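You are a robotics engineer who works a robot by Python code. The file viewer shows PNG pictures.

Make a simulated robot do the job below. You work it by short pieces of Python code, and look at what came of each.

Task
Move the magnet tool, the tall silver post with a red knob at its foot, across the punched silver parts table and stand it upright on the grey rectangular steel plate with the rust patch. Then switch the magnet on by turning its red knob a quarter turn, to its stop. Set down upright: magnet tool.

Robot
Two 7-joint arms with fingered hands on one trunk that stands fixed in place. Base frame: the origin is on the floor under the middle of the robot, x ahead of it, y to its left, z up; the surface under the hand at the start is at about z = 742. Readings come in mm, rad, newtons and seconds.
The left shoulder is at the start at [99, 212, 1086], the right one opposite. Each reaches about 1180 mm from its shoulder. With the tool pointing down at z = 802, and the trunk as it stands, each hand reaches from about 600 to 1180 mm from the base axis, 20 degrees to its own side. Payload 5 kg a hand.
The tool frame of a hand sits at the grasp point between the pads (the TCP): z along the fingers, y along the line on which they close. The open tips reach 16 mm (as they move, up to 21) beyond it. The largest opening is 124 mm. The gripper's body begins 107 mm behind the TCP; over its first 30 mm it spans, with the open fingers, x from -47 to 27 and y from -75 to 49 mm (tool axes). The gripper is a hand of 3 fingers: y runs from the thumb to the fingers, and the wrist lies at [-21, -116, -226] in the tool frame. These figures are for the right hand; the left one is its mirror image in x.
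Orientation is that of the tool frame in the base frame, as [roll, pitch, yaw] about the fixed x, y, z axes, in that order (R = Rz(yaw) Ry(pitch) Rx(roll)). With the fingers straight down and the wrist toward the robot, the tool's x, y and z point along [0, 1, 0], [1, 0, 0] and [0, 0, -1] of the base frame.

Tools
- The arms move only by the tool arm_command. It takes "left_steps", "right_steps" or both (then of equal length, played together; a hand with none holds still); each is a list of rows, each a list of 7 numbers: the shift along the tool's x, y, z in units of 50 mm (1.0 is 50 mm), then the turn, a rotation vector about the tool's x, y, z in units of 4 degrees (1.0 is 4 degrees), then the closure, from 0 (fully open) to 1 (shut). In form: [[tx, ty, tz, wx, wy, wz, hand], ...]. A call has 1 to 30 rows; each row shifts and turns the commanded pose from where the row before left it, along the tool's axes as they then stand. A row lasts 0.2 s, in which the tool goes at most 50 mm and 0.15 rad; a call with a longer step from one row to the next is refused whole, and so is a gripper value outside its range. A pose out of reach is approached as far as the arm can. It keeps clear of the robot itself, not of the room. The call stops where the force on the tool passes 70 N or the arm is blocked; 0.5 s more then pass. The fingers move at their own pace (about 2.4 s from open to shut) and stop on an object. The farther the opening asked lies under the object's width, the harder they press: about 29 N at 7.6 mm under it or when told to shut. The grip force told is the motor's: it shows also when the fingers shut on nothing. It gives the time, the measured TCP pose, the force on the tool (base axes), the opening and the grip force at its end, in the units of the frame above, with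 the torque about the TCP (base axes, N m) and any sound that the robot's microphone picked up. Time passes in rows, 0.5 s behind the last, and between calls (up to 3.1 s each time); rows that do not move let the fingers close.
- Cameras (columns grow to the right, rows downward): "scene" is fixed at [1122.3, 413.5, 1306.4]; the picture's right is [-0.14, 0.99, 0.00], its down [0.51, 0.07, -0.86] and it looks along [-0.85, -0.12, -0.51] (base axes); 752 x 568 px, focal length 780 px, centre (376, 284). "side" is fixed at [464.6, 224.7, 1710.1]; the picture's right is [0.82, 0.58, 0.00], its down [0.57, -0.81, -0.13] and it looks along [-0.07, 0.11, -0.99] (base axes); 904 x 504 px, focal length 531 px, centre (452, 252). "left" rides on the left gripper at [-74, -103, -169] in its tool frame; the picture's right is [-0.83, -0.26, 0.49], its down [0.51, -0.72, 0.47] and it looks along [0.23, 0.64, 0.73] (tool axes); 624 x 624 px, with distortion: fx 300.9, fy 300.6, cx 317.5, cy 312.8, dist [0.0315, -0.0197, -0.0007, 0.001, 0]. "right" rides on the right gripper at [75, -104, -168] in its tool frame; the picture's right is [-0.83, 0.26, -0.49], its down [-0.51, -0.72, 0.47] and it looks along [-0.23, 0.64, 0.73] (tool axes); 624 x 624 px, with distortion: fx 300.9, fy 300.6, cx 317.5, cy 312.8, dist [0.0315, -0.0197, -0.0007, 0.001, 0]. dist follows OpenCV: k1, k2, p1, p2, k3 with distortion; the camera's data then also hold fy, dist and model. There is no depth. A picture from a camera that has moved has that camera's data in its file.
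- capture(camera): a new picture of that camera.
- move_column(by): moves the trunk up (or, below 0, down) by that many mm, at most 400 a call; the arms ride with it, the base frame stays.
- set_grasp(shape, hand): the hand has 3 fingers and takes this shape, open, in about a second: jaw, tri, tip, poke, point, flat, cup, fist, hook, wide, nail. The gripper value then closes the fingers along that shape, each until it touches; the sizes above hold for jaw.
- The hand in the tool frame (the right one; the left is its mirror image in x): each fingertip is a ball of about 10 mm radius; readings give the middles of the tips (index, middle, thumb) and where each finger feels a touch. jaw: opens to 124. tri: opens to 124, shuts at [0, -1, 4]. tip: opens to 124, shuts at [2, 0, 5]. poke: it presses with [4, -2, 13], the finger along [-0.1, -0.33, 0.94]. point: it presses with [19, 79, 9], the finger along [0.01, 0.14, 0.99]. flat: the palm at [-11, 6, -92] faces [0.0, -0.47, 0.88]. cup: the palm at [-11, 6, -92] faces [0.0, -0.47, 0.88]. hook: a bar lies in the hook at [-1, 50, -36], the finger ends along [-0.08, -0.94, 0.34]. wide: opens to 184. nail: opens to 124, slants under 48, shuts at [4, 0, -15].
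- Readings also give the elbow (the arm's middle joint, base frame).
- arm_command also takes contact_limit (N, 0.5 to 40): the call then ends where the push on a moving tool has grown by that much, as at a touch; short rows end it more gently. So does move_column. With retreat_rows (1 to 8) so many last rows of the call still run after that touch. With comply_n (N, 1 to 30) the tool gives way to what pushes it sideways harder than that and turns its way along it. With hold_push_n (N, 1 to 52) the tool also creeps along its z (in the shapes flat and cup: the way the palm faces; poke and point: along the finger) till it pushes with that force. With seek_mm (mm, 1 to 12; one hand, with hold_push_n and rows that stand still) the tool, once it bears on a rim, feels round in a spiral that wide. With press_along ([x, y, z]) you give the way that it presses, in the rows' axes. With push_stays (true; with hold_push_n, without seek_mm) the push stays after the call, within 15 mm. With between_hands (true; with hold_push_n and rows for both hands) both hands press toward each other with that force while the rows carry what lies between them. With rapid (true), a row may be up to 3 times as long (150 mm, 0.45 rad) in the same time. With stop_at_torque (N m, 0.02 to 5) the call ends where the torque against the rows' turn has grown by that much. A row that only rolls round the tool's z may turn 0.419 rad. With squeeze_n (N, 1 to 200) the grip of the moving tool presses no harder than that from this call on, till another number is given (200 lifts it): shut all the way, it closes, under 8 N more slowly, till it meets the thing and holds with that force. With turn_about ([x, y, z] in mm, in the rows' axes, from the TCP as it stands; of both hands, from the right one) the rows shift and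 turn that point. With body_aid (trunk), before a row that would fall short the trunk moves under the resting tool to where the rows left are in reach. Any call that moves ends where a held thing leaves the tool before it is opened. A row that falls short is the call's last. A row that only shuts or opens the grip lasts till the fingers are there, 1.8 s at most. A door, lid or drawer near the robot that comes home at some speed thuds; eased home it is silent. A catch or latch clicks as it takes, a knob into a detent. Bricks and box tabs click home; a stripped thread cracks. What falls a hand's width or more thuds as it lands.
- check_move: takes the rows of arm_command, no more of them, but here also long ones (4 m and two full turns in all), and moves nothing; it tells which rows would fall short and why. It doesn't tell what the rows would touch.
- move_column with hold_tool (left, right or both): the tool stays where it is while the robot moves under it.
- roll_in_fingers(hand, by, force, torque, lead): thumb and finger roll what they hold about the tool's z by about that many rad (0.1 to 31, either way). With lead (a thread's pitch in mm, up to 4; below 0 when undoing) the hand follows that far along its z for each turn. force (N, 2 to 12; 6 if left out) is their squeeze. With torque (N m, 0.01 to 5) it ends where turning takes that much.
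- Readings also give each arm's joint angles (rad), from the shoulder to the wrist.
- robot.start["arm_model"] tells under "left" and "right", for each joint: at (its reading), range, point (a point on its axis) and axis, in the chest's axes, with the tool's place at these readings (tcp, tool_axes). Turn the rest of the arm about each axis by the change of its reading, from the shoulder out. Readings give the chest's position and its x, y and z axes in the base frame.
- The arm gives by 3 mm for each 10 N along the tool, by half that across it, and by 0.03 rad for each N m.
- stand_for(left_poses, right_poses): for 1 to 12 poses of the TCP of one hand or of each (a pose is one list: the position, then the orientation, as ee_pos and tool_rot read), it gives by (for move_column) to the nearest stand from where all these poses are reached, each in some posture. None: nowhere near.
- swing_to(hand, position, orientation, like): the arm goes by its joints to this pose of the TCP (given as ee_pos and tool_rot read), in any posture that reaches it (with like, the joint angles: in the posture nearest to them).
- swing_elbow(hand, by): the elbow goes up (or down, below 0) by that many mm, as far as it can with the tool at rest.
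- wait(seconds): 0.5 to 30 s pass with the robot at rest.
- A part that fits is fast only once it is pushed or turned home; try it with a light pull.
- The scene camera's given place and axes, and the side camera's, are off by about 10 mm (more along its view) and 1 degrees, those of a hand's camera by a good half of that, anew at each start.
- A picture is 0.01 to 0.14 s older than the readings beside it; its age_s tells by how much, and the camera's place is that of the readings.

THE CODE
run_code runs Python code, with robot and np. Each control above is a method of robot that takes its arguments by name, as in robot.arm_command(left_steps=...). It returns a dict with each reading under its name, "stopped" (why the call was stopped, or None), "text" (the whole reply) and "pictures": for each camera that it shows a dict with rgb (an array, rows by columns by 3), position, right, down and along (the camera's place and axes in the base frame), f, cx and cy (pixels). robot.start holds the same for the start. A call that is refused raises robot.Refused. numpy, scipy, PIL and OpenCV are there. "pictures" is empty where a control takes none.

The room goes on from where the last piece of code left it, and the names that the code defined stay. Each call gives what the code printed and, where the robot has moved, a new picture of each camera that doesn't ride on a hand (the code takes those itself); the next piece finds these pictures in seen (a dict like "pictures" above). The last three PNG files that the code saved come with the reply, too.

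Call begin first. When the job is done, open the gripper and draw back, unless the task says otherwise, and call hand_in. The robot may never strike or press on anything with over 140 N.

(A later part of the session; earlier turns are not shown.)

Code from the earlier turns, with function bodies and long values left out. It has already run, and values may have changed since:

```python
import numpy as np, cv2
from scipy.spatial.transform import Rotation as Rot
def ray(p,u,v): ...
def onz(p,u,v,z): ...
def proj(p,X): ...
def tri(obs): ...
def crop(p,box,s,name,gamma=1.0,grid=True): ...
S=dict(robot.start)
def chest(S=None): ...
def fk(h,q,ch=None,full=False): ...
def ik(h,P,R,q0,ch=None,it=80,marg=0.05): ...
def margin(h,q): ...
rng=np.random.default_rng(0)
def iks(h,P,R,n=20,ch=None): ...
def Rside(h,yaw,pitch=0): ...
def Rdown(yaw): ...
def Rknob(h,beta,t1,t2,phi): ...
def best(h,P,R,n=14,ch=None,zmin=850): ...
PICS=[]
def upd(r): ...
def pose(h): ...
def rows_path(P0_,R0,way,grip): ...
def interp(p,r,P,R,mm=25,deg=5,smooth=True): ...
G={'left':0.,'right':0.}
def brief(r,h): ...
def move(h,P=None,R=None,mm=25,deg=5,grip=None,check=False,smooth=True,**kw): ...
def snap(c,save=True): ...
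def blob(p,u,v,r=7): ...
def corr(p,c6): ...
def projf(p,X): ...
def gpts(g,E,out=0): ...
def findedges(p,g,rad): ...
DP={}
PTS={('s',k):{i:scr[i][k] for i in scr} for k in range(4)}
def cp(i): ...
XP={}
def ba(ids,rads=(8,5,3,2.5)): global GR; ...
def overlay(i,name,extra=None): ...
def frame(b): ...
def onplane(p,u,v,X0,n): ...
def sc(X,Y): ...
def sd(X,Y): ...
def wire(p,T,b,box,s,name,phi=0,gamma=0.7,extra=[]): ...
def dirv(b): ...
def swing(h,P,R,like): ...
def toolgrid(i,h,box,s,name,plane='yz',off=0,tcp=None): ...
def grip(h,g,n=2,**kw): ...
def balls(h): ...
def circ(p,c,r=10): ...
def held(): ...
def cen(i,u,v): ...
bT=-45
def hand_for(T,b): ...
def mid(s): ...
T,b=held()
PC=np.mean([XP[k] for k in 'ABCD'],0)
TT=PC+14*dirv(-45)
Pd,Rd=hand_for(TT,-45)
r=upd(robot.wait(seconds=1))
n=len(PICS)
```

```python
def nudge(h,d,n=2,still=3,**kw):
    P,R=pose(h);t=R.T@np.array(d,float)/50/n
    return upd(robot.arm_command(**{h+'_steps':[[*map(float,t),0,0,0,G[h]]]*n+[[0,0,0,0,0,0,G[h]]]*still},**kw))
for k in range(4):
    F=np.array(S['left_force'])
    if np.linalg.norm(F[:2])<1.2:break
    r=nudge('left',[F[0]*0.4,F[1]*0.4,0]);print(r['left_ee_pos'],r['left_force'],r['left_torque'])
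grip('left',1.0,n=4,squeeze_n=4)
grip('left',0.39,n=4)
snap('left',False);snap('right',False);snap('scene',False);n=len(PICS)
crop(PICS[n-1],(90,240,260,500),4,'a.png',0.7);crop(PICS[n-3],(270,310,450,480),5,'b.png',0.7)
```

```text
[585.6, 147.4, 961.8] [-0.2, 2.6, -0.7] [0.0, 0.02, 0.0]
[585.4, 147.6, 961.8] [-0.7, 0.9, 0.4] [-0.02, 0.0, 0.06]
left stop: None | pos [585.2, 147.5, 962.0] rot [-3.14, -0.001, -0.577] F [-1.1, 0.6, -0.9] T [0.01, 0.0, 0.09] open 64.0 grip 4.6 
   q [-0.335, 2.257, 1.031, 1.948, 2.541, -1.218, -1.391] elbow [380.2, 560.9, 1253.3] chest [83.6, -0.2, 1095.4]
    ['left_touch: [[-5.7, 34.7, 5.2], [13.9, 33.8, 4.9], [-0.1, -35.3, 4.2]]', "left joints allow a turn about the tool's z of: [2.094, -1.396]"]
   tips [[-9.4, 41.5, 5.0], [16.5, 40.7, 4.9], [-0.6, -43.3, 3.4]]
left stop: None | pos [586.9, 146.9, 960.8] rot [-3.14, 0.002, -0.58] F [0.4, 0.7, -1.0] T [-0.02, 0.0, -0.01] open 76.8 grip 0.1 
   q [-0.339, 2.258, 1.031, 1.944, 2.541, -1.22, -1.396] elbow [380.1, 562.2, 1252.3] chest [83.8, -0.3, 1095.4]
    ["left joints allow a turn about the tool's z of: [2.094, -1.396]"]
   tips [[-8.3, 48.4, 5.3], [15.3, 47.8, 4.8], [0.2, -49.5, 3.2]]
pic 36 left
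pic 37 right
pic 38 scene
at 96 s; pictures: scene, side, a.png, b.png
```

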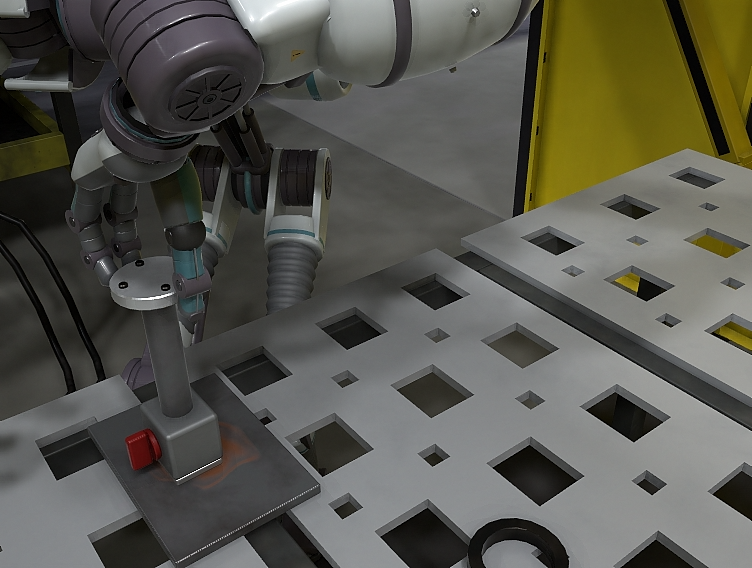

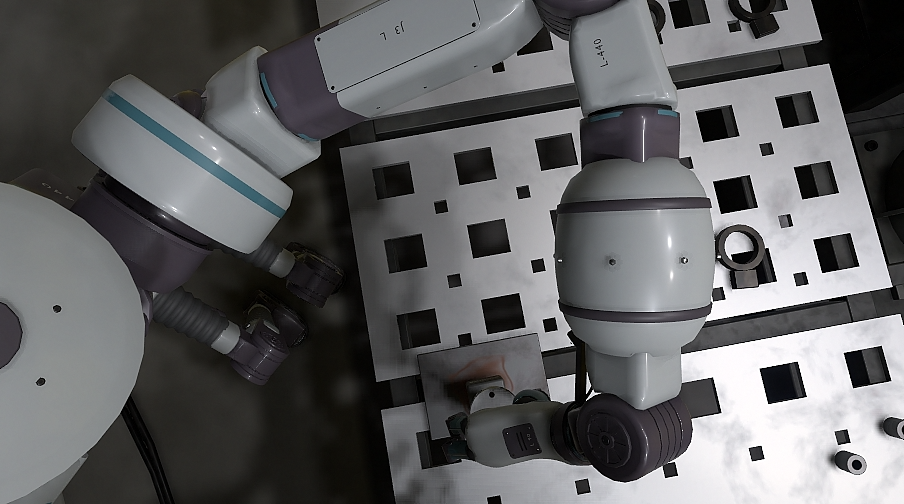

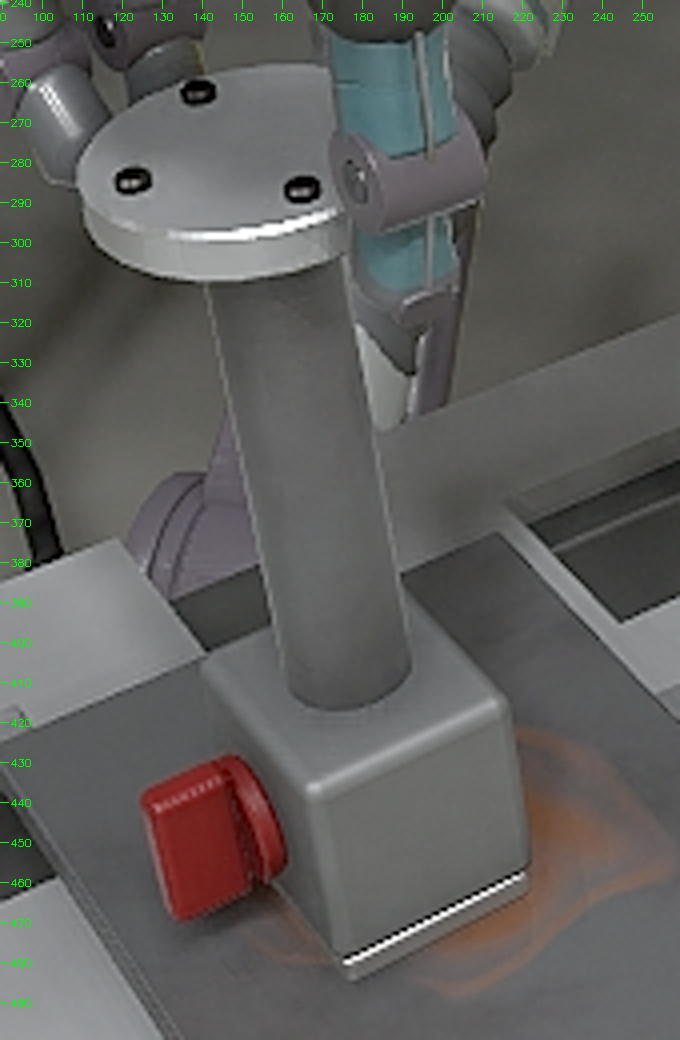

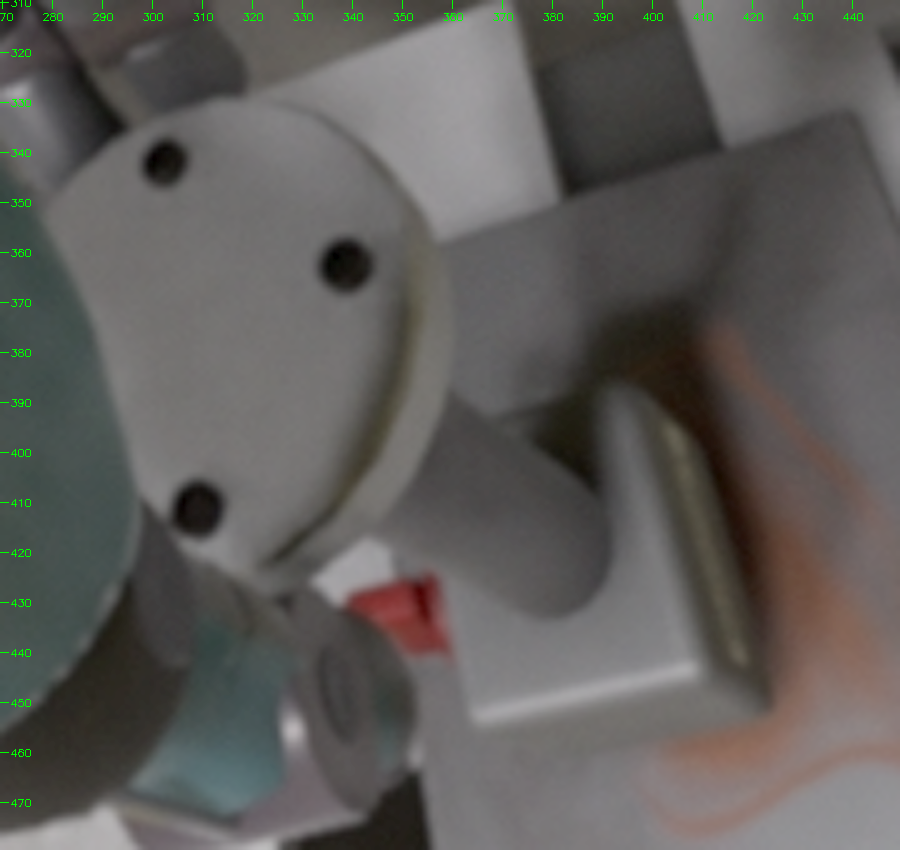

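```python
def Rk2(beta,t1,t2,phi):
    a=dirv(beta)
    R=Rside('right',beta+180+t2,t1)
    return Rot.from_rotvec(-a*np.radians(phi)).as_matrix()@R
print(Rk2(-45,0,14,0)[:,2],Rknob('right',-45,0,14,0)[:,2])
def cyl(c,r,hw):
    t=np.linspace(0,2*np.pi,24,endpoint=False)
    return np.concatenate([np.c_[np.full(24,c[0]+s*hw),c[1]+r*np.cos(t),c[2]+r*np.sin(t)] for s in(-1,0,1)])
def sph(c,r):
    v=rng.normal(size=(300,3));return c+r*v/np.linalg.norm(v,axis=1)[:,None]
HM={'iDIP':cyl((4,30,-8),9,9),'iPIP':cyl((7,41,-38),10.5,10),'mPIP':cyl((-15,43,-33),10.5,10),'MCP':np.r_[sph((12,42,-92),12),sph((-20,42,-92),12)],
    'palm':np.array([[-37,45,-100],[-47,30,-115],[-47,-75,-137]]),'wrist':cyl((-21,-116,-226),52,48)}
PINCH=np.array([1.8,-0.3,4.7])
zt=741.5;zp=755.5;kz=zp+36.5
def clear(t1,t2,phi,dep=47,edge=60):
    R=Rk2(-45,t1,t2,phi);out={}
    for k,X in HM.items():
        W=(X-PINCH)@R.T;s=W@dirv(-45)+dep;z=W[:,2]+kz
        d=np.minimum(z-zt,np.where(s<edge,z-zp,np.hypot(s-edge,np.maximum(z-zp,0))))
        out[k]=round(float(d.min()),1)
    return out
for t1,t2 in((16,14),(22,12),(22,15),(28,14)):
    print(t1,t2)
    for phi in(4,30,50,70,90,110):print('  ',phi,clear(t1,t2,phi))
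```

```text
[-0.86  0.52  0.  ] [-0.52  0.86  0.  ]
16 14
   4 {'iDIP': 28.8, 'iPIP': 38.2, 'mPIP': 17.1, 'MCP': 39.7, 'palm': 32.4, 'wrist': 35.9}
   30 {'iDIP': 13.0, 'iPIP': 16.1, 'mPIP': 5.7, 'MCP': 11.0, 'palm': 7.7, 'wrist': 47.6}
   50 {'iDIP': 2.7, 'iPIP': 7.7, 'mPIP': -7.5, 'MCP': -7.6, 'palm': -9.2, 'wrist': 50.3}
   70 {'iDIP': -3.6, 'iPIP': -3.9, 'mPIP': -13.7, 'MCP': -20.6, 'palm': -19.0, 'wrist': 52.1}
   90 {'iDIP': -5.3, 'iPIP': -10.3, 'mPIP': -12.5, 'MCP': -26.3, 'palm': -20.4, 'wrist': 52.5}
   110 {'iDIP': -6.7, 'iPIP': -14.7, 'mPIP': -9.1, 'MCP': -33.0, 'palm': -13.2, 'wrist': 27.1}
22 12
   4 {'iDIP': 29.4, 'iPIP': 41.8, 'mPIP': 22.1, 'MCP': 50.2, 'palm': 46.2, 'wrist': 56.6}
   30 {'iDIP': 14.0, 'iPIP': 19.8, 'mPIP': 9.7, 'MCP': 21.5, 'palm': 19.6, 'wrist': 72.1}
   50 {'iDIP': 3.8, 'iPIP': 9.6, 'mPIP': -3.9, 'MCP': 1.6, 'palm': 0.9, 'wrist': 73.3}
   70 {'iDIP': -3.0, 'iPIP': -1.2, 'mPIP': -11.4, 'MCP': -13.9, 'palm': -11.8, 'wrist': 69.2}
   90 {'iDIP': -5.1, 'iPIP': -8.9, 'mPIP': -11.7, 'MCP': -23.1, 'palm': -17.0, 'wrist': 62.0}
   110 {'iDIP': -6.7, 'iPIP': -14.5, 'mPIP': -9.5, 'MCP': -32.7, 'palm': -14.1, 'wrist': 29.0}
22 15
   4 {'iDIP': 29.4, 'iPIP': 41.2, 'mPIP': 20.6, 'MCP': 49.9, 'palm': 45.7, 'wrist': 55.8}
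   30 {'iDIP': 14.0, 'iPIP': 17.8, 'mPIP': 7.7, 'MCP': 19.3, 'palm': 17.0, 'wrist': 66.2}
   50 {'iDIP': 3.6, 'iPIP': 6.8, 'mPIP': -5.1, 'MCP': -1.9, 'palm': -3.1, 'wrist': 63.3}
   70 {'iDIP': -3.2, 'iPIP': -2.8, 'mPIP': -12.9, 'MCP': -18.2, 'palm': -16.7, 'wrist': 57.0}
   90 {'iDIP': -5.4, 'iPIP': -15.1, 'mPIP': -13.4, 'MCP': -27.4, 'palm': -22.1, 'wrist': 48.3}
   110 {'iDIP': -6.7, 'iPIP': -21.1, 'mPIP': -10.8, 'MCP': -36.3, 'palm': -18.9, 'wrist': 17.9}
28 14
   4 {'iDIP': 30.1, 'iPIP': 44.5, 'mPIP': 25.0, 'MCP': 60.2, 'palm': 59.4, 'wrist': 76.3}
   30 {'iDIP': 14.9, 'iPIP': 20.9, 'mPIP': 10.7, 'MCP': 29.1, 'palm': 28.0, 'wrist': 88.0}
   50 {'iDIP': 4.5, 'iPIP': 7.5, 'mPIP': -1.9, 'MCP': 6.2, 'palm': 5.9, 'wrist': 82.8}
   70 {'iDIP': -2.6, 'iPIP': -4.7, 'mPIP': -11.0, 'MCP': -12.7, 'palm': -10.9, 'wrist': 70.4}
   90 {'iDIP': -5.3, 'iPIP': -18.7, 'mPIP': -13.0, 'MCP': -25.5, 'palm': -20.2, 'wrist': 53.8}
   110 {'iDIP': -6.7, 'iPIP': -25.9, 'mPIP': -11.5, 'MCP': -37.0, 'palm': -21.1, 'wrist': 17.1}
at 96 s; pictures: none, as the robot has not moved
```

```python
def Rk2(beta,t1,t2,phi):
    a=dirv(beta)
    R=Rside('right',beta+180-t2,t1)
    return Rot.from_rotvec(-a*np.radians(phi)).as_matrix()@R
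for t1,t2 in((16,14),(22,12),(22,15),(22,18),(28,14)):
    print(t1,t2)
    for phi in(4,30,50,70,90,110):print('  ',phi,clear(t1,t2,phi))
```

```text
16 14
   4 {'iDIP': 29.0, 'iPIP': 47.8, 'mPIP': 29.8, 'MCP': 43.0, 'palm': 36.7, 'wrist': 42.4}
   30 {'iDIP': 15.9, 'iPIP': 35.5, 'mPIP': 15.2, 'MCP': 35.0, 'palm': 34.7, 'wrist': 100.9}
   50 {'iDIP': 8.4, 'iPIP': 23.6, 'mPIP': 7.9, 'MCP': 29.1, 'palm': 32.0, 'wrist': 135.6}
   70 {'iDIP': 4.8, 'iPIP': 14.8, 'mPIP': 5.6, 'MCP': 24.5, 'palm': 31.6, 'wrist': 159.3}
   90 {'iDIP': 1.1, 'iPIP': 8.9, 'mPIP': 7.2, 'MCP': 19.4, 'palm': 33.5, 'wrist': 162.9}
   110 {'iDIP': -0.5, 'iPIP': 2.6, 'mPIP': 8.8, 'MCP': 8.0, 'palm': 37.4, 'wrist': 127.3}
22 12
   4 {'iDIP': 29.6, 'iPIP': 49.5, 'mPIP': 33.4, 'MCP': 53.0, 'palm': 49.9, 'wrist': 62.2}
   30 {'iDIP': 16.3, 'iPIP': 37.1, 'mPIP': 18.0, 'MCP': 41.9, 'palm': 42.8, 'wrist': 116.6}
   50 {'iDIP': 8.3, 'iPIP': 24.7, 'mPIP': 9.5, 'MCP': 32.7, 'palm': 36.4, 'wrist': 145.0}
   70 {'iDIP': 4.2, 'iPIP': 14.4, 'mPIP': 5.7, 'MCP': 24.4, 'palm': 31.8, 'wrist': 160.6}
   90 {'iDIP': -0.1, 'iPIP': 6.7, 'mPIP': 5.5, 'MCP': 15.1, 'palm': 29.4, 'wrist': 154.5}
   110 {'iDIP': -2.5, 'iPIP': -0.8, 'mPIP': 5.7, 'MCP': 0.9, 'palm': 29.6, 'wrist': 111.4}
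22 15
   4 {'iDIP': 29.7, 'iPIP': 50.5, 'mPIP': 33.6, 'MCP': 53.4, 'palm': 50.4, 'wrist': 62.8}
   30 {'iDIP': 17.0, 'iPIP': 39.0, 'mPIP': 19.2, 'MCP': 44.6, 'palm': 45.9, 'wrist': 121.4}
   50 {'iDIP': 9.7, 'iPIP': 26.6, 'mPIP': 11.5, 'MCP': 37.0, 'palm': 41.2, 'wrist': 152.8}
   70 {'iDIP': 5.9, 'iPIP': 16.9, 'mPIP': 8.3, 'MCP': 29.5, 'palm': 37.6, 'wrist': 170.7}
   90 {'iDIP': 0.6, 'iPIP': 8.9, 'mPIP': 7.9, 'MCP': 20.0, 'palm': 35.6, 'wrist': 163.4}
   110 {'iDIP': -0.7, 'iPIP': 1.4, 'mPIP': 8.1, 'MCP': 5.4, 'palm': 35.4, 'wrist': 120.5}
22 18
   4 {'iDIP': 29.8, 'iPIP': 51.5, 'mPIP': 33.7, 'MCP': 53.8, 'palm': 50.9, 'wrist': 63.4}
   30 {'iDIP': 17.8, 'iPIP': 40.3, 'mPIP': 20.6, 'MCP': 47.4, 'palm': 49.0, 'wrist': 126.0}
   50 {'iDIP': 10.9, 'iPIP': 28.6, 'mPIP': 13.7, 'MCP': 41.2, 'palm': 46.0, 'wrist': 160.3}
   70 {'iDIP': 7.4, 'iPIP': 19.3, 'mPIP': 11.0, 'MCP': 34.7, 'palm': 43.5, 'wrist': 180.2}
   90 {'iDIP': 2.1, 'iPIP': 11.3, 'mPIP': 10.5, 'MCP': 24.9, 'palm': 41.9, 'wrist': 172.1}
   110 {'iDIP': -0.1, 'iPIP': 3.7, 'mPIP': 10.6, 'MCP': 10.0, 'palm': 41.3, 'wrist': 128.9}
28 14
   4 {'iDIP': 30.3, 'iPIP': 52.4, 'mPIP': 37.3, 'MCP': 63.4, 'palm': 63.7, 'wrist': 82.8}
   30 {'iDIP': 17.5, 'iPIP': 39.7, 'mPIP': 22.5, 'MCP': 52.2, 'palm': 54.8, 'wrist': 138.2}
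   50 {'iDIP': 10.0, 'iPIP': 28.2, 'mPIP': 13.8, 'MCP': 41.6, 'palm': 46.9, 'wrist': 164.3}
   70 {'iDIP': 5.6, 'iPIP': 17.1, 'mPIP': 9.2, 'MCP': 30.7, 'palm': 39.4, 'wrist': 174.9}
   90 {'iDIP': 0.0, 'iPIP': 7.4, 'mPIP': 6.9, 'MCP': 17.0, 'palm': 33.3, 'wrist': 157.6}
   110 {'iDIP': -2.5, 'iPIP': -1.2, 'mPIP': 5.7, 'MCP': -0.2, 'palm': 29.3, 'wrist': 107.5}
at 96 s; pictures: none, as the robot has not moved
```

```python
for t1,t2,e in((14,18,60),(14,21,60),(14,17,53),(14,17,50)):
    print(t1,t2,e)
    for phi in(4,70,90,110):print('  ',phi,clear(t1,t2,phi,edge=e))
TT=np.array([586,146.5,755.5]);a=dirv(-45)
def kpose(dep,t1,t2,phi,off=(0,0,0)):
    R=Rk2(bT,t1,t2,phi);return TT+dirv(bT)*dep+[0,0,36.5]+np.array(off)-R@PINCH,R
move('right',*kpose(120,20,17,4,(0,0,70)),mm=15);snap('right')
move('right',*kpose(95,18,17,4,(0,0,25)),mm=10);snap('right')
```

```text
14 18 60
   4 {'iDIP': 28.9, 'iPIP': 48.3, 'mPIP': 28.9, 'MCP': 40.1, 'palm': 32.9, 'wrist': 36.5}
   70 {'iDIP': 6.6, 'iPIP': 17.8, 'mPIP': 8.5, 'MCP': 30.3, 'palm': 38.0, 'wrist': 169.7}
   90 {'iDIP': 3.1, 'iPIP': 12.4, 'mPIP': 10.7, 'MCP': 26.7, 'palm': 41.7, 'wrist': 176.0}
   110 {'iDIP': 1.7, 'iPIP': 6.4, 'mPIP': 12.4, 'MCP': 15.9, 'palm': 46.5, 'wrist': 142.1}
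14 21 60
   4 {'iDIP': 29.1, 'iPIP': 49.3, 'mPIP': 29.0, 'MCP': 40.5, 'palm': 33.4, 'wrist': 37.0}
   70 {'iDIP': 8.3, 'iPIP': 20.4, 'mPIP': 11.1, 'MCP': 35.6, 'palm': 43.9, 'wrist': 178.6}
   90 {'iDIP': 4.8, 'iPIP': 15.1, 'mPIP': 13.4, 'MCP': 31.9, 'palm': 48.0, 'wrist': 185.0}
   110 {'iDIP': 2.9, 'iPIP': 8.8, 'mPIP': 15.0, 'MCP': 20.9, 'palm': 52.3, 'wrist': 150.5}
14 17 53
   4 {'iDIP': 29.9, 'iPIP': 51.4, 'mPIP': 28.8, 'MCP': 40.0, 'palm': 32.7, 'wrist': 36.3}
   70 {'iDIP': 11.1, 'iPIP': 17.0, 'mPIP': 7.6, 'MCP': 28.6, 'palm': 36.1, 'wrist': 166.4}
   90 {'iDIP': 7.2, 'iPIP': 11.6, 'mPIP': 9.8, 'MCP': 24.9, 'palm': 39.6, 'wrist': 173.0}
   110 {'iDIP': 5.8, 'iPIP': 5.6, 'mPIP': 11.6, 'MCP': 14.3, 'palm': 44.5, 'wrist': 139.2}
14 17 50
   4 {'iDIP': 30.9, 'iPIP': 51.4, 'mPIP': 28.8, 'MCP': 40.0, 'palm': 32.7, 'wrist': 36.3}
   70 {'iDIP': 13.4, 'iPIP': 17.0, 'mPIP': 7.6, 'MCP': 28.6, 'palm': 36.1, 'wrist': 166.4}
   90 {'iDIP': 9.5, 'iPIP': 11.6, 'mPIP': 9.8, 'MCP': 24.9, 'palm': 39.6, 'wrist': 173.0}
   110 {'iDIP': 8.4, 'iPIP': 5.6, 'mPIP': 11.6, 'MCP': 14.3, 'palm': 44.5, 'wrist': 139.2}
right stop: None | pos [673.2, 58.1, 861.0] rot [-2.954, -1.197, 1.884] F [0.3, 0.9, -0.3] T [-0.01, 0.01, 0.0] open 35.2 grip 0.1 
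   q [1.81, 0.843, -1.398, 1.885, 2.149, -0.469, 0.466] elbow [420.6, -543.6, 956.6] chest [83.7, -0.2, 1095.2]
    ["right joints allow a turn about the tool's z of: [2.967, -3.316]"]
pic 39 right
right stop: None | pos [655.3, 73.7, 817.4] rot [-2.95, -1.226, 1.882] F [-0.1, 0.1, -0.7] T [0.03, -0.03, 0.02] open 35.2 grip 0.1 
   q [1.724, 0.819, -1.403, 1.887, 2.155, -0.412, 0.398] elbow [414.8, -537.4, 926.8] chest [83.8, -0.2, 1094.9]
    ["right joints allow a turn about the tool's z of: [3.142, -3.316]"]
pic 40 right
at 100 s; pictures: scene, side, right39.png, right40.png
```

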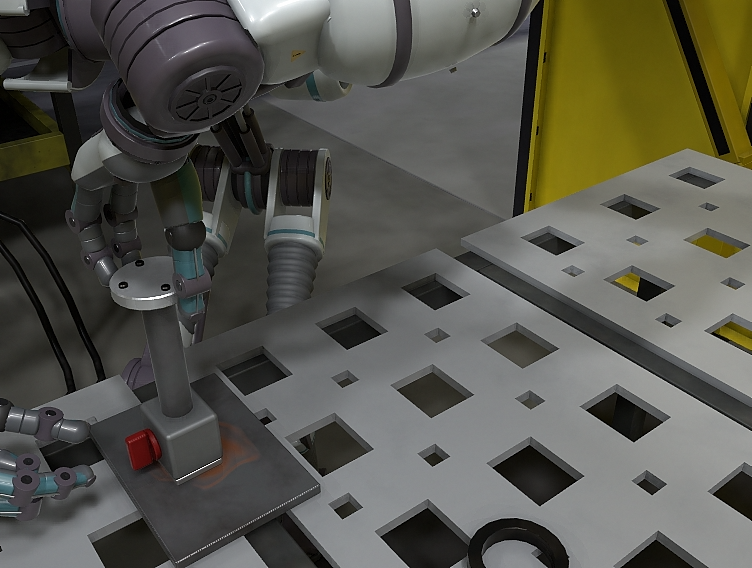

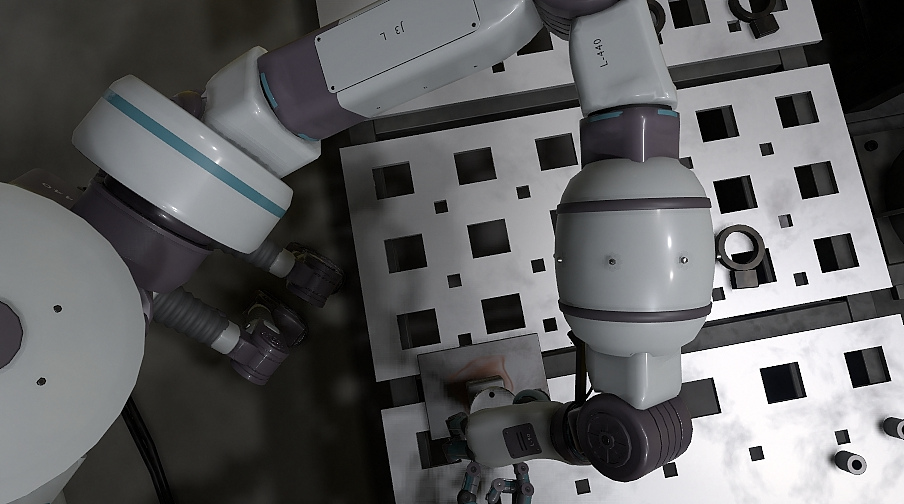

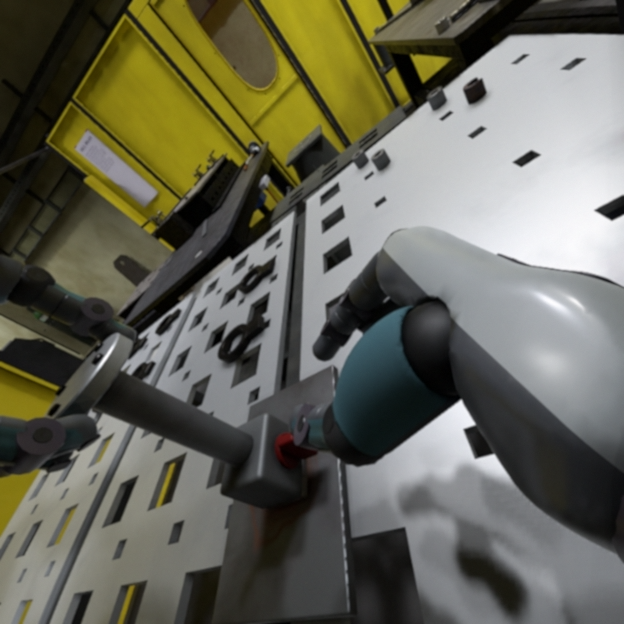

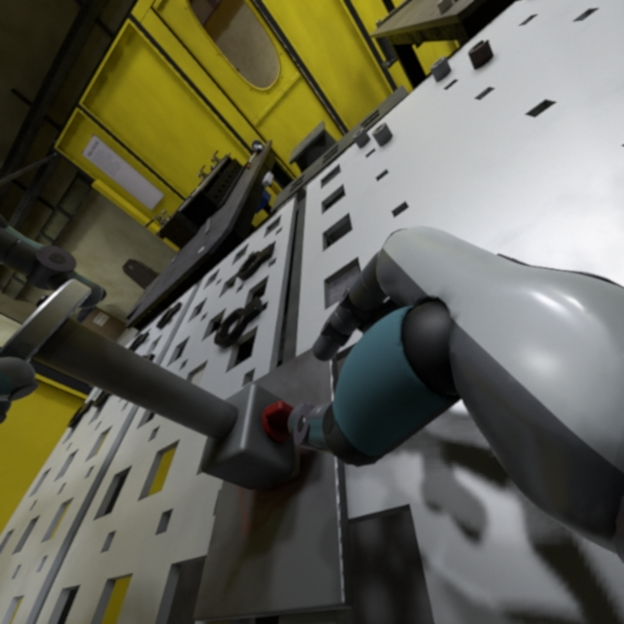

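```python
snap('scene',False);i_s=len(PICS)-1
PTS[('s2',0)]={38:(122.1,284.2)}
del PTS[('s2',0)]
PTS[('s2',1)]={38:(164.5,286.3),36:(309.0,411.0)}
PTS[('s2',3)]={38:(138.6,262.0),36:(302.0,341.5)}
ba([0,1,2,3,4,5,6,7,8,14,15,16,27,29,30,31,36,37,38,39,40],rads=(4,3,2.5))
GEO={'block':(25,29,63),'disc':(199,210),'knob':(36.5,33,53,18.5,5)}
TT=np.array([586,146.5,755.5]);bT=-45
wire(cp(i_s),TT,bT,(90,240,260,500),4,'a.png',extra=[circ(cp(i_s),c) for c in balls('right')])
wire(cp(40),TT,bT,(180,330,380,510),5,'b.png',extra=[circ(cp(40),c) for c in balls('right')])
wire(cp(37),TT,bT,(120,380,380,610),4,'c.png')
```

```text
pic 41 scene
0 left 149 0.24 | 1 right 7 0.23 | 2 scene 151 0.27 | 3 side 267 0.24 | 4 left 156 0.24 | 5 left 164 0.25 | 6 left 178 0.24 | 7 right 176 0.24 | 8 right 89 0.26 | 14 right 229 0.25 | 15 left 166 0.24 | 16 left 155 0.24 | 27 left 97 0.24 | 29 left 51 0.22 | 30 left 29 0.24 | 31 right 202 0.25 | 36 left 28 0.25 | 37 right 213 0.24 | 38 scene 128 0.27 | 39 right 213 0.24 | 40 right 195 0.25 | 
grid [226.27 368.19   0.78 156.62 140.66  35.31  31.36 742.87] 44.972537051191885
left [-1.52 -4.3  -7.71] [-0.1   0.04  0.37]
right [ 5.03 -5.91 -3.12] [-0.47 -0.24  0.43]
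scene [ 4.11  2.65 -3.08] [-0.73 -0.13  0.73]
side [-4.49  4.04 -6.08] [-0.26  0.16  0.42]
('s', 0) [392.96 578.99 955.19]
('s', 1) [356.45 583.21 955.26]
('s', 2) [352.21 546.73 955.35]
('s', 3) [388.73 542.5  955.32]
A [449.27 130.83 753.2 ]
B [604.12 284.54 754.19]
C [708.59 180.88 754.21]
D [554.71  26.88 754.46]
('s2', 1) [604.26 165.23 966.85]
('s2', 3) [568.4  127.77 967.17]
at 100 s; pictures: a.png, b.png, c.png
```

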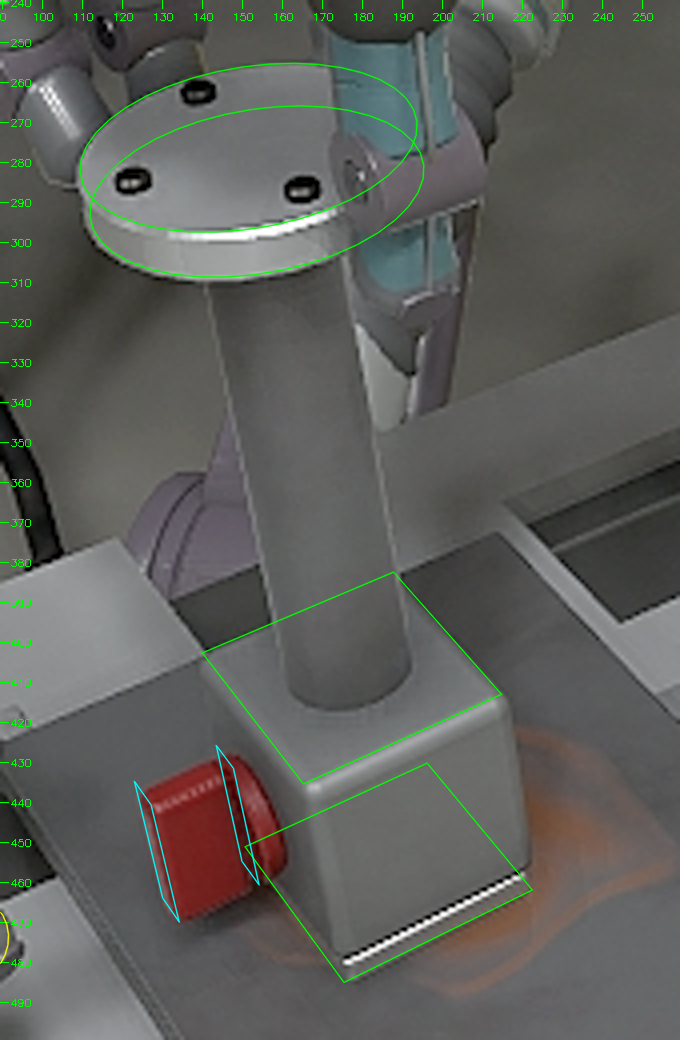

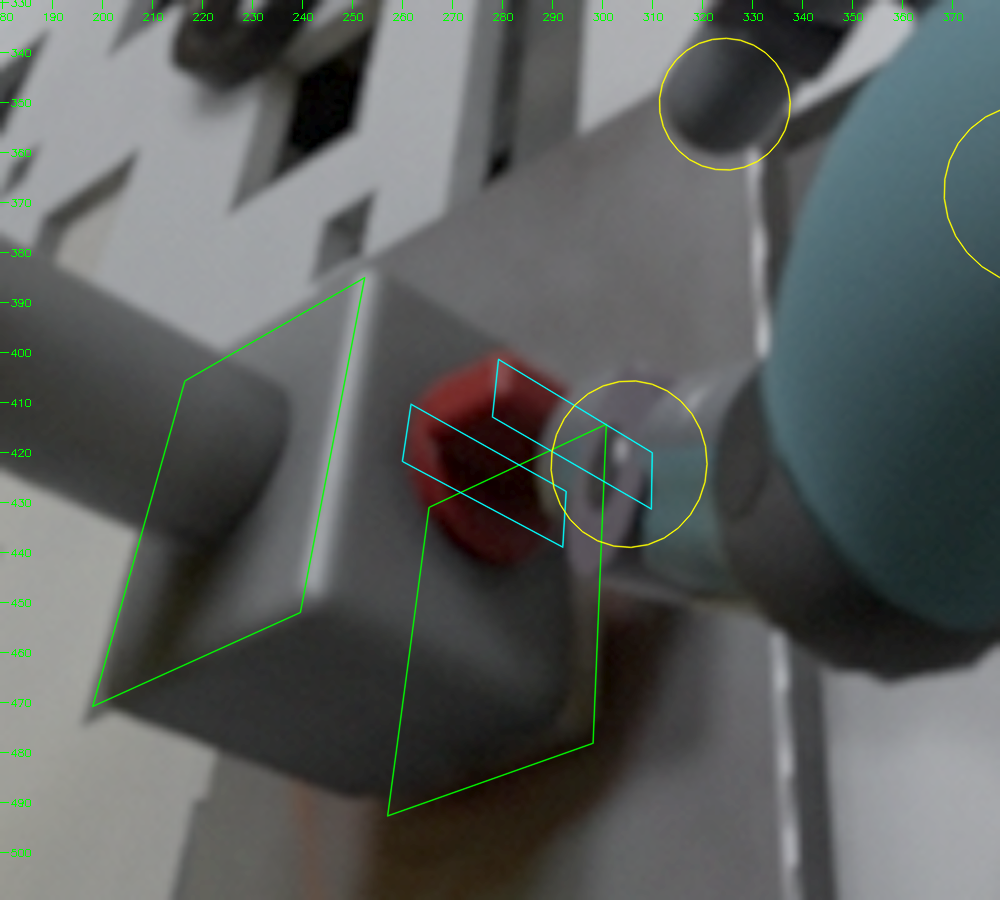

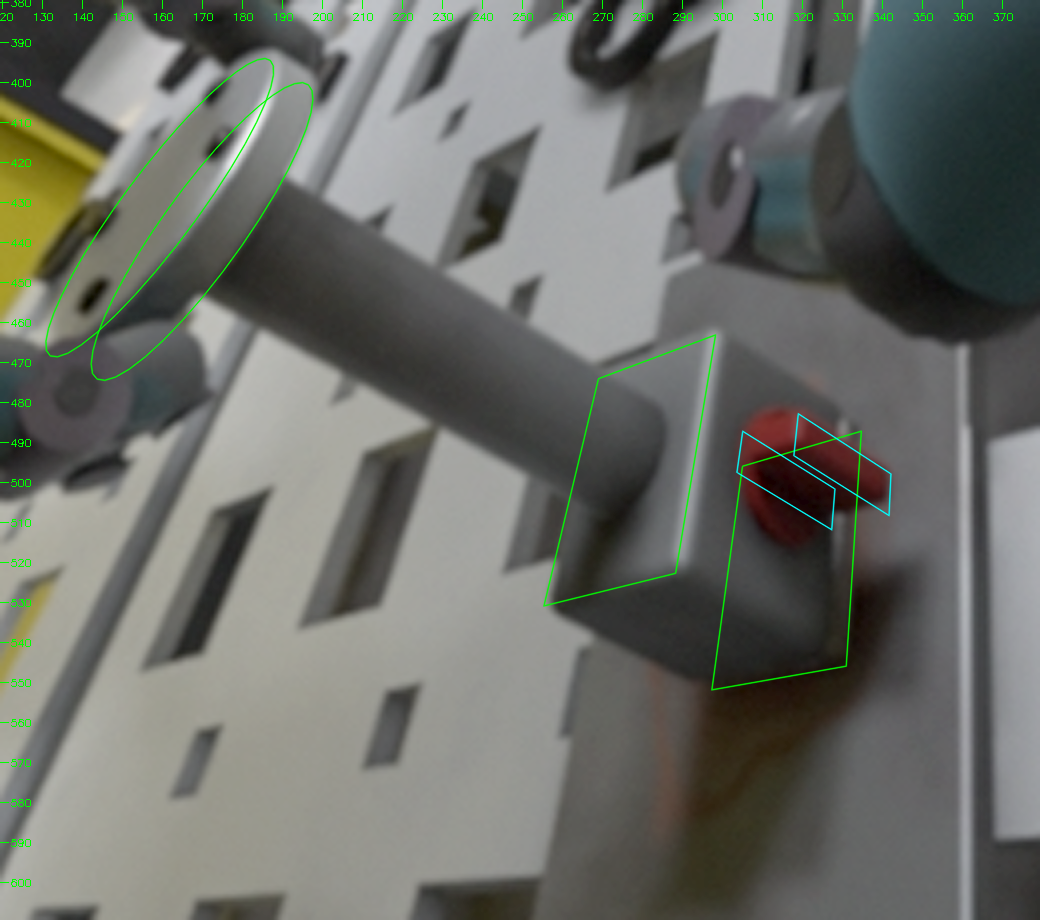

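```python
TT=np.array([586.3,146.5,755.0]);bT=-44
move('right',*kpose(115,18,17,4,(0,0,25)),mm=10)
P,R=pose('left');print('disc in tool',R.T@(TT+[0,0,204]-P))
move('left',np.r_[(TT-R@np.array([1.2,0.0,0]))[:2],959.5],R)
grip('left',1.0,n=3,squeeze_n=3);grip('left',1.0,n=3,squeeze_n=200)
Pa,Ra=pose('left')
r=nudge('left',[0,0,12],n=10);brief(r,'left')
r=upd(robot.wait(seconds=1));brief(r,'left')
```

```text
right stop: None | pos [672.5, 63.8, 816.7] rot [-2.945, -1.235, 1.889] F [0.9, 0.2, -0.4] T [0.0, 0.0, -0.01] open 35.2 grip 0.1 
   q [1.689, 0.81, -1.344, 1.836, 2.201, -0.476, 0.335] elbow [413.5, -533.6, 915.6] chest [84.0, -0.3, 1094.9]
    ["right joints allow a turn about the tool's z of: [3.142, -3.142]"]
disc in tool [-0.53  0.83  1.7 ]
left stop: None | pos [586.4, 147.9, 952.8] rot [-3.14, 0.002, -0.579] F [0.2, 0.1, 0.7] T [0.0, -0.03, -0.01] open 76.8 grip 0.1 
   q [-0.346, 2.255, 1.026, 1.953, 2.532, -1.21, -1.398] elbow [380.4, 563.5, 1252.2] chest [83.8, -0.3, 1094.9]
    ["left joints allow a turn about the tool's z of: [2.094, -1.396]"]
left stop: None | pos [586.2, 147.9, 952.7] rot [-3.14, 0.002, -0.58] F [-0.3, 0.2, 1.0] T [0.04, -0.02, -0.02] open 61.3 grip 2.7 
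   q [-0.346, 2.255, 1.026, 1.953, 2.532, -1.21, -1.398] elbow [380.4, 563.5, 1252.2] chest [83.8, -0.3, 1094.9]
    ['left_touch: [[-5.6, 35.2, -2.5], [14.2, 34.2, -2.2], [0.3, -34.2, -0.6]]', "left joints allow a turn about the tool's z of: [2.094, -1.396]"]
   tips [[-7.6, 39.6, 5.1], [15.1, 39.5, 5.1], [-0.2, -41.5, 4.3]]
left stop: None | pos [584.5, 148.7, 950.4] rot [-3.136, 0.003, -0.582] F [-1.2, 1.6, 0.7] T [0.22, -0.13, -0.02] open 54.8 grip 28.5 
   q [-0.346, 2.257, 1.023, 1.955, 2.527, -1.21, -1.396] elbow [379.3, 563.1, 1245.7] chest [84.1, -0.1, 1094.9]
    ['left_touch: [[-7.1, 35.1, -4.7], [14.4, 35.1, -3.8], [-0.2, -33.9, -2.8]]', "left joints allow a turn about the tool's z of: [2.094, -1.396]"]
   tips [[-8.9, 37.1, 4.2], [15.9, 36.0, 4.6], [-0.4, -39.1, 2.3]]
left stop: None | pos [584.6, 148.1, 965.0] rot [-3.141, 0.0, -0.581] F [-0.3, 1.1, -20.5] T [0.09, 0.03, 0.03] open 52.5 grip 29.4 
   q [-0.33, 2.253, 1.035, 1.95, 2.543, -1.227, -1.391] elbow [376.4, 565.9, 1252.0] chest [85.1, 0.7, 1094.7]
    ['left_touch: [[-6.6, 34.9, -2.8], [15.4, 35.3, -2.8], [0.2, -33.8, -1.3]]', "left joints allow a turn about the tool's z of: [2.094, -1.396]"]
left stop: None | pos [584.7, 148.1, 964.9] rot [-3.141, 0.0, -0.581] F [-0.2, -0.1, -20.3] T [0.1, 0.02, -0.01] open 52.4 grip 28.8 
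   q [-0.33, 2.253, 1.035, 1.95, 2.543, -1.227, -1.391] elbow [376.4, 565.9, 1252.0] chest [85.2, 0.7, 1094.7]
    ['left_touch: [[-6.9, 34.4, -3.6], [14.6, 35.1, -3.9], [0.2, -33.4, -1.9]]']
at 108 s; pictures: scene, side
```

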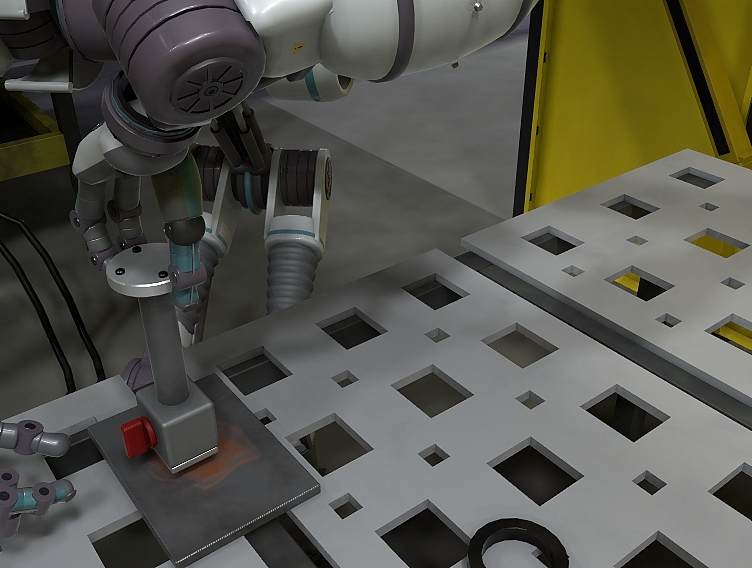

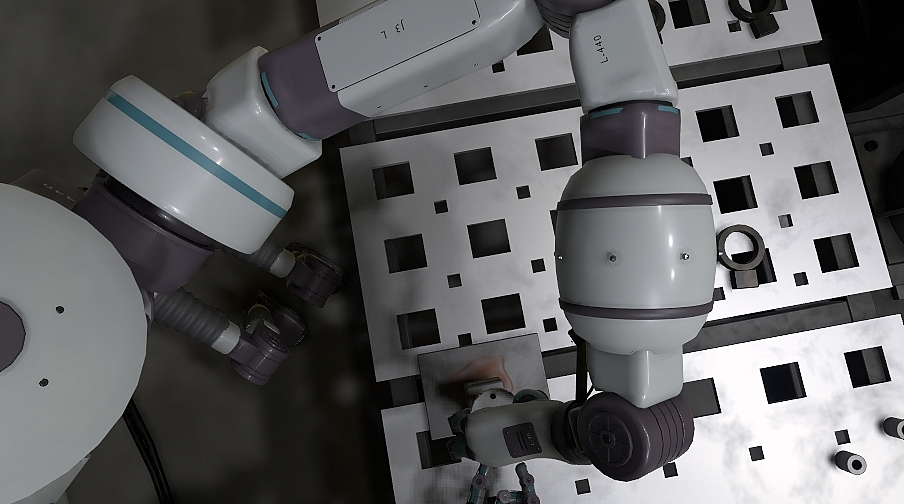

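```python
r=nudge('left',np.r_[(9.5*dirv(-45))[:2]+[1,-0.5],0],n=8,still=6);brief(r,'left')
r=upd(robot.arm_command(left_steps=[[0,0,1/50,0,0,0,1]]*20,contact_limit=8));brief(r,'left')
for k in range(9):
    F=np.array(S['left_force'])
    r=nudge('left',[np.clip(F[0]*0.25,-.7,.7),np.clip(F[1]*0.25,-.7,.7),-1.5 if F[2]<-5 else -0.7])
    print(r['left_ee_pos'],r['left_force'],r['left_torque'],r['stopped'])
    if r['left_force'][2]>-2:break
r=upd(robot.wait(seconds=1));brief(r,'left')
```

```text
left stop: None | pos [592.7, 141.5, 965.8] rot [-3.141, 0.0, -0.581] F [0.6, 0.5, -21.4] T [0.05, -0.02, 0.0] open 52.4 grip 29.5 
   q [-0.339, 2.274, 1.04, 1.93, 2.55, -1.223, -1.393] elbow [384.5, 555.4, 1255.4] chest [85.2, 0.7, 1094.7]
    ['left_touch: [[-6.3, 34.6, -3.2], [14.5, 34.3, -3.0], [0.3, -33.1, -1.7]]', "left joints allow a turn about the tool's z of: [1.92, -1.396]"]
left stop: stopped in row 18 (left hand): the force on the tool changed by as much as was asked; the commanded pose now lies on the row's line, as far along as the tool got | pos [593.1, 140.5, 951.2] rot [-3.141, 0.0, -0.581] F [0.3, 0.5, -18.4] T [0.14, -0.02, 0.0] open 51.9 grip 29.4 
   q [-0.354, 2.274, 1.033, 1.937, 2.536, -1.204, -1.398] elbow [388.6, 558.2, 1251.2] chest [85.0, 0.7, 1094.7]
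    ['left_touch: [[-7.1, 34.7, -4.3], [15.5, 34.6, -3.7], [1.1, -33.2, -2.2]]', "left joints allow a turn about the tool's z of: [1.92, -1.396]", "stopped in row 18 (left hand): the force on the tool changed by as much as was asked; the commanded pose now lies on the row's line, as far along as the tool got"]
[592.3, 141.4, 950.0] [-1.2, 0.4, -14.4] [0.1, 0.03, -0.02] None
[592.8, 141.2, 949.5] [-1.1, -1.9, -9.4] [0.14, -0.04, 0.0] None
[592.6, 139.7, 950.3] [0.2, -1.4, -7.0] [0.18, -0.09, -0.01] None
[591.6, 141.1, 950.5] [-0.3, -1.9, -4.6] [0.31, -0.13, 0.01] None
[592.2, 139.9, 951.1] [-1.6, -0.7, -3.9] [0.31, -0.13, -0.04] None
[592.5, 140.1, 950.5] [-1.0, -1.4, -3.0] [0.36, -0.18, -0.08] None
[592.5, 140.1, 950.5] [-0.4, -0.1, -4.0] [0.35, -0.18, -0.03] None
[590.7, 139.3, 949.2] [1.0, -1.4, -3.8] [0.3, -0.14, 0.01] None
[591.1, 140.4, 948.7] [-0.3, -0.9, -2.4] [0.32, -0.19, -0.02] None
left stop: None | pos [591.1, 140.3, 948.7] rot [-3.131, -0.001, -0.582] F [0.5, -0.8, -3.1] T [0.33, -0.17, -0.05] open 51.8 grip 29.4 
   q [-0.354, 2.276, 1.03, 1.943, 2.525, -1.197, -1.396] elbow [385.8, 554.8, 1250.6] chest [83.3, 0.4, 1095.5]
    ['left_touch: [[-7.6, 37.2, -6.0], [14.6, 37.3, -6.2], [1.4, -32.1, -3.6]]']
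at 126 s; pictures: scene, side
```

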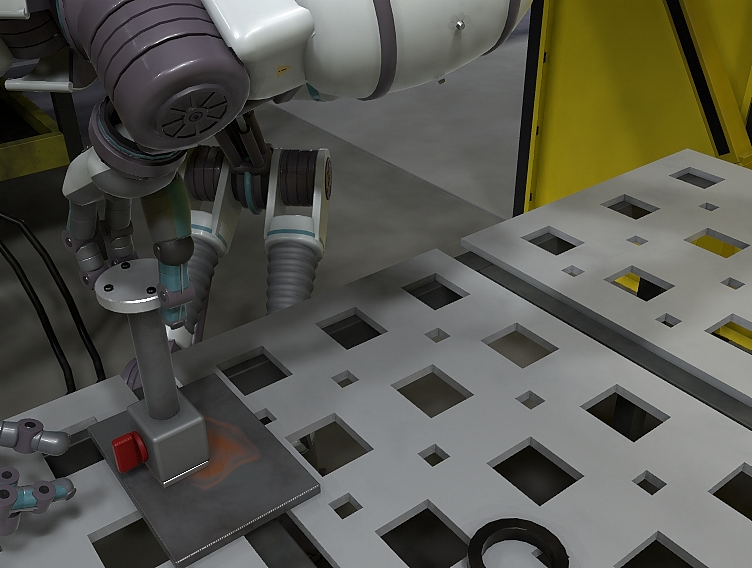

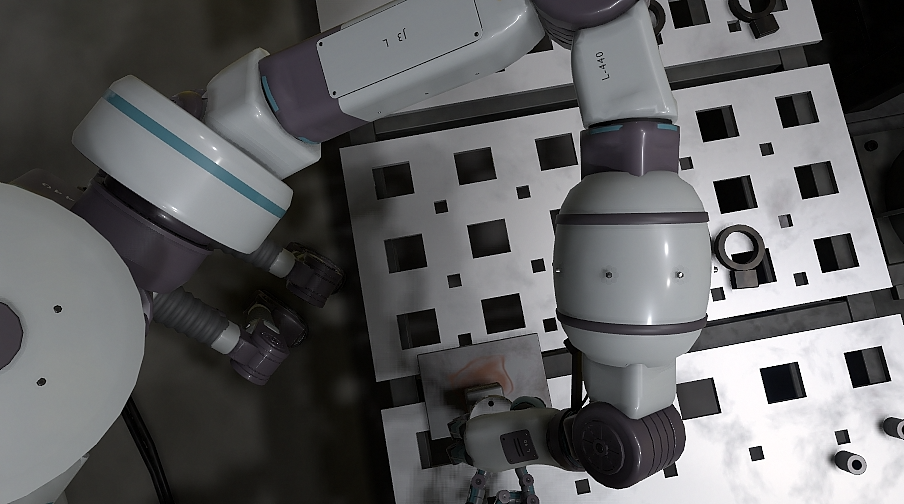

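```python
snap('scene',False);i1=len(PICS)-1
grip('left',1.0,n=4,squeeze_n=10)
grip('left',1.0,n=4,squeeze_n=3)
snap('scene',False);i2=len(PICS)-1;snap('right',False)
TT=np.array([591.5,138.5,755.0])
wire(cp(i1),TT,bT,(80,240,250,500),4,'a.png');wire(cp(i2),TT,bT,(80,240,250,500),4,'b.png');wire(cp(i2+1),TT,bT,(0,260,380,520),3,'c.png')
```

```text
pic 42 scene
left stop: None | pos [591.6, 140.2, 950.0] rot [-3.135, -0.001, -0.583] F [-0.3, -1.9, -2.0] T [0.21, -0.11, -0.05] open 53.9 grip 10.1 
   q [-0.358, 2.276, 1.031, 1.941, 2.529, -1.199, -1.398] elbow [388.7, 555.6, 1251.8] chest [83.3, 0.3, 1095.5]
    ['left_touch: [[-6.9, 36.0, -4.3], [14.9, 36.3, -5.1], [-0.1, -31.6, -3.8]]', "left joints allow a turn about the tool's z of: [2.094, -1.396]"]
   tips [[-8.4, 37.5, 4.9], [16.4, 34.8, 5.1], [-1.0, -38.0, 4.0]]
left stop: None | pos [591.4, 140.3, 949.8] rot [-3.138, -0.001, -0.583] F [-1.1, -1.2, -2.0] T [0.1, -0.02, -0.04] open 55.4 grip 2.3 
   q [-0.358, 2.274, 1.031, 1.941, 2.531, -1.197, -1.4] elbow [387.8, 557.1, 1248.2] chest [83.3, 0.4, 1095.5]
    ['left_touch: [[-5.7, 35.4, -5.9], [14.8, 35.9, -5.1], [0.3, -31.9, -5.0]]', "left joints allow a turn about the tool's z of: [2.094, -1.396]"]
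   tips [[-8.4, 37.5, 4.9], [16.7, 35.8, 4.8], [-1.1, -38.6, 4.3]]
pic 43 scene
pic 44 right
at 128 s; pictures: scene, side, a.png, b.png, c.png
```

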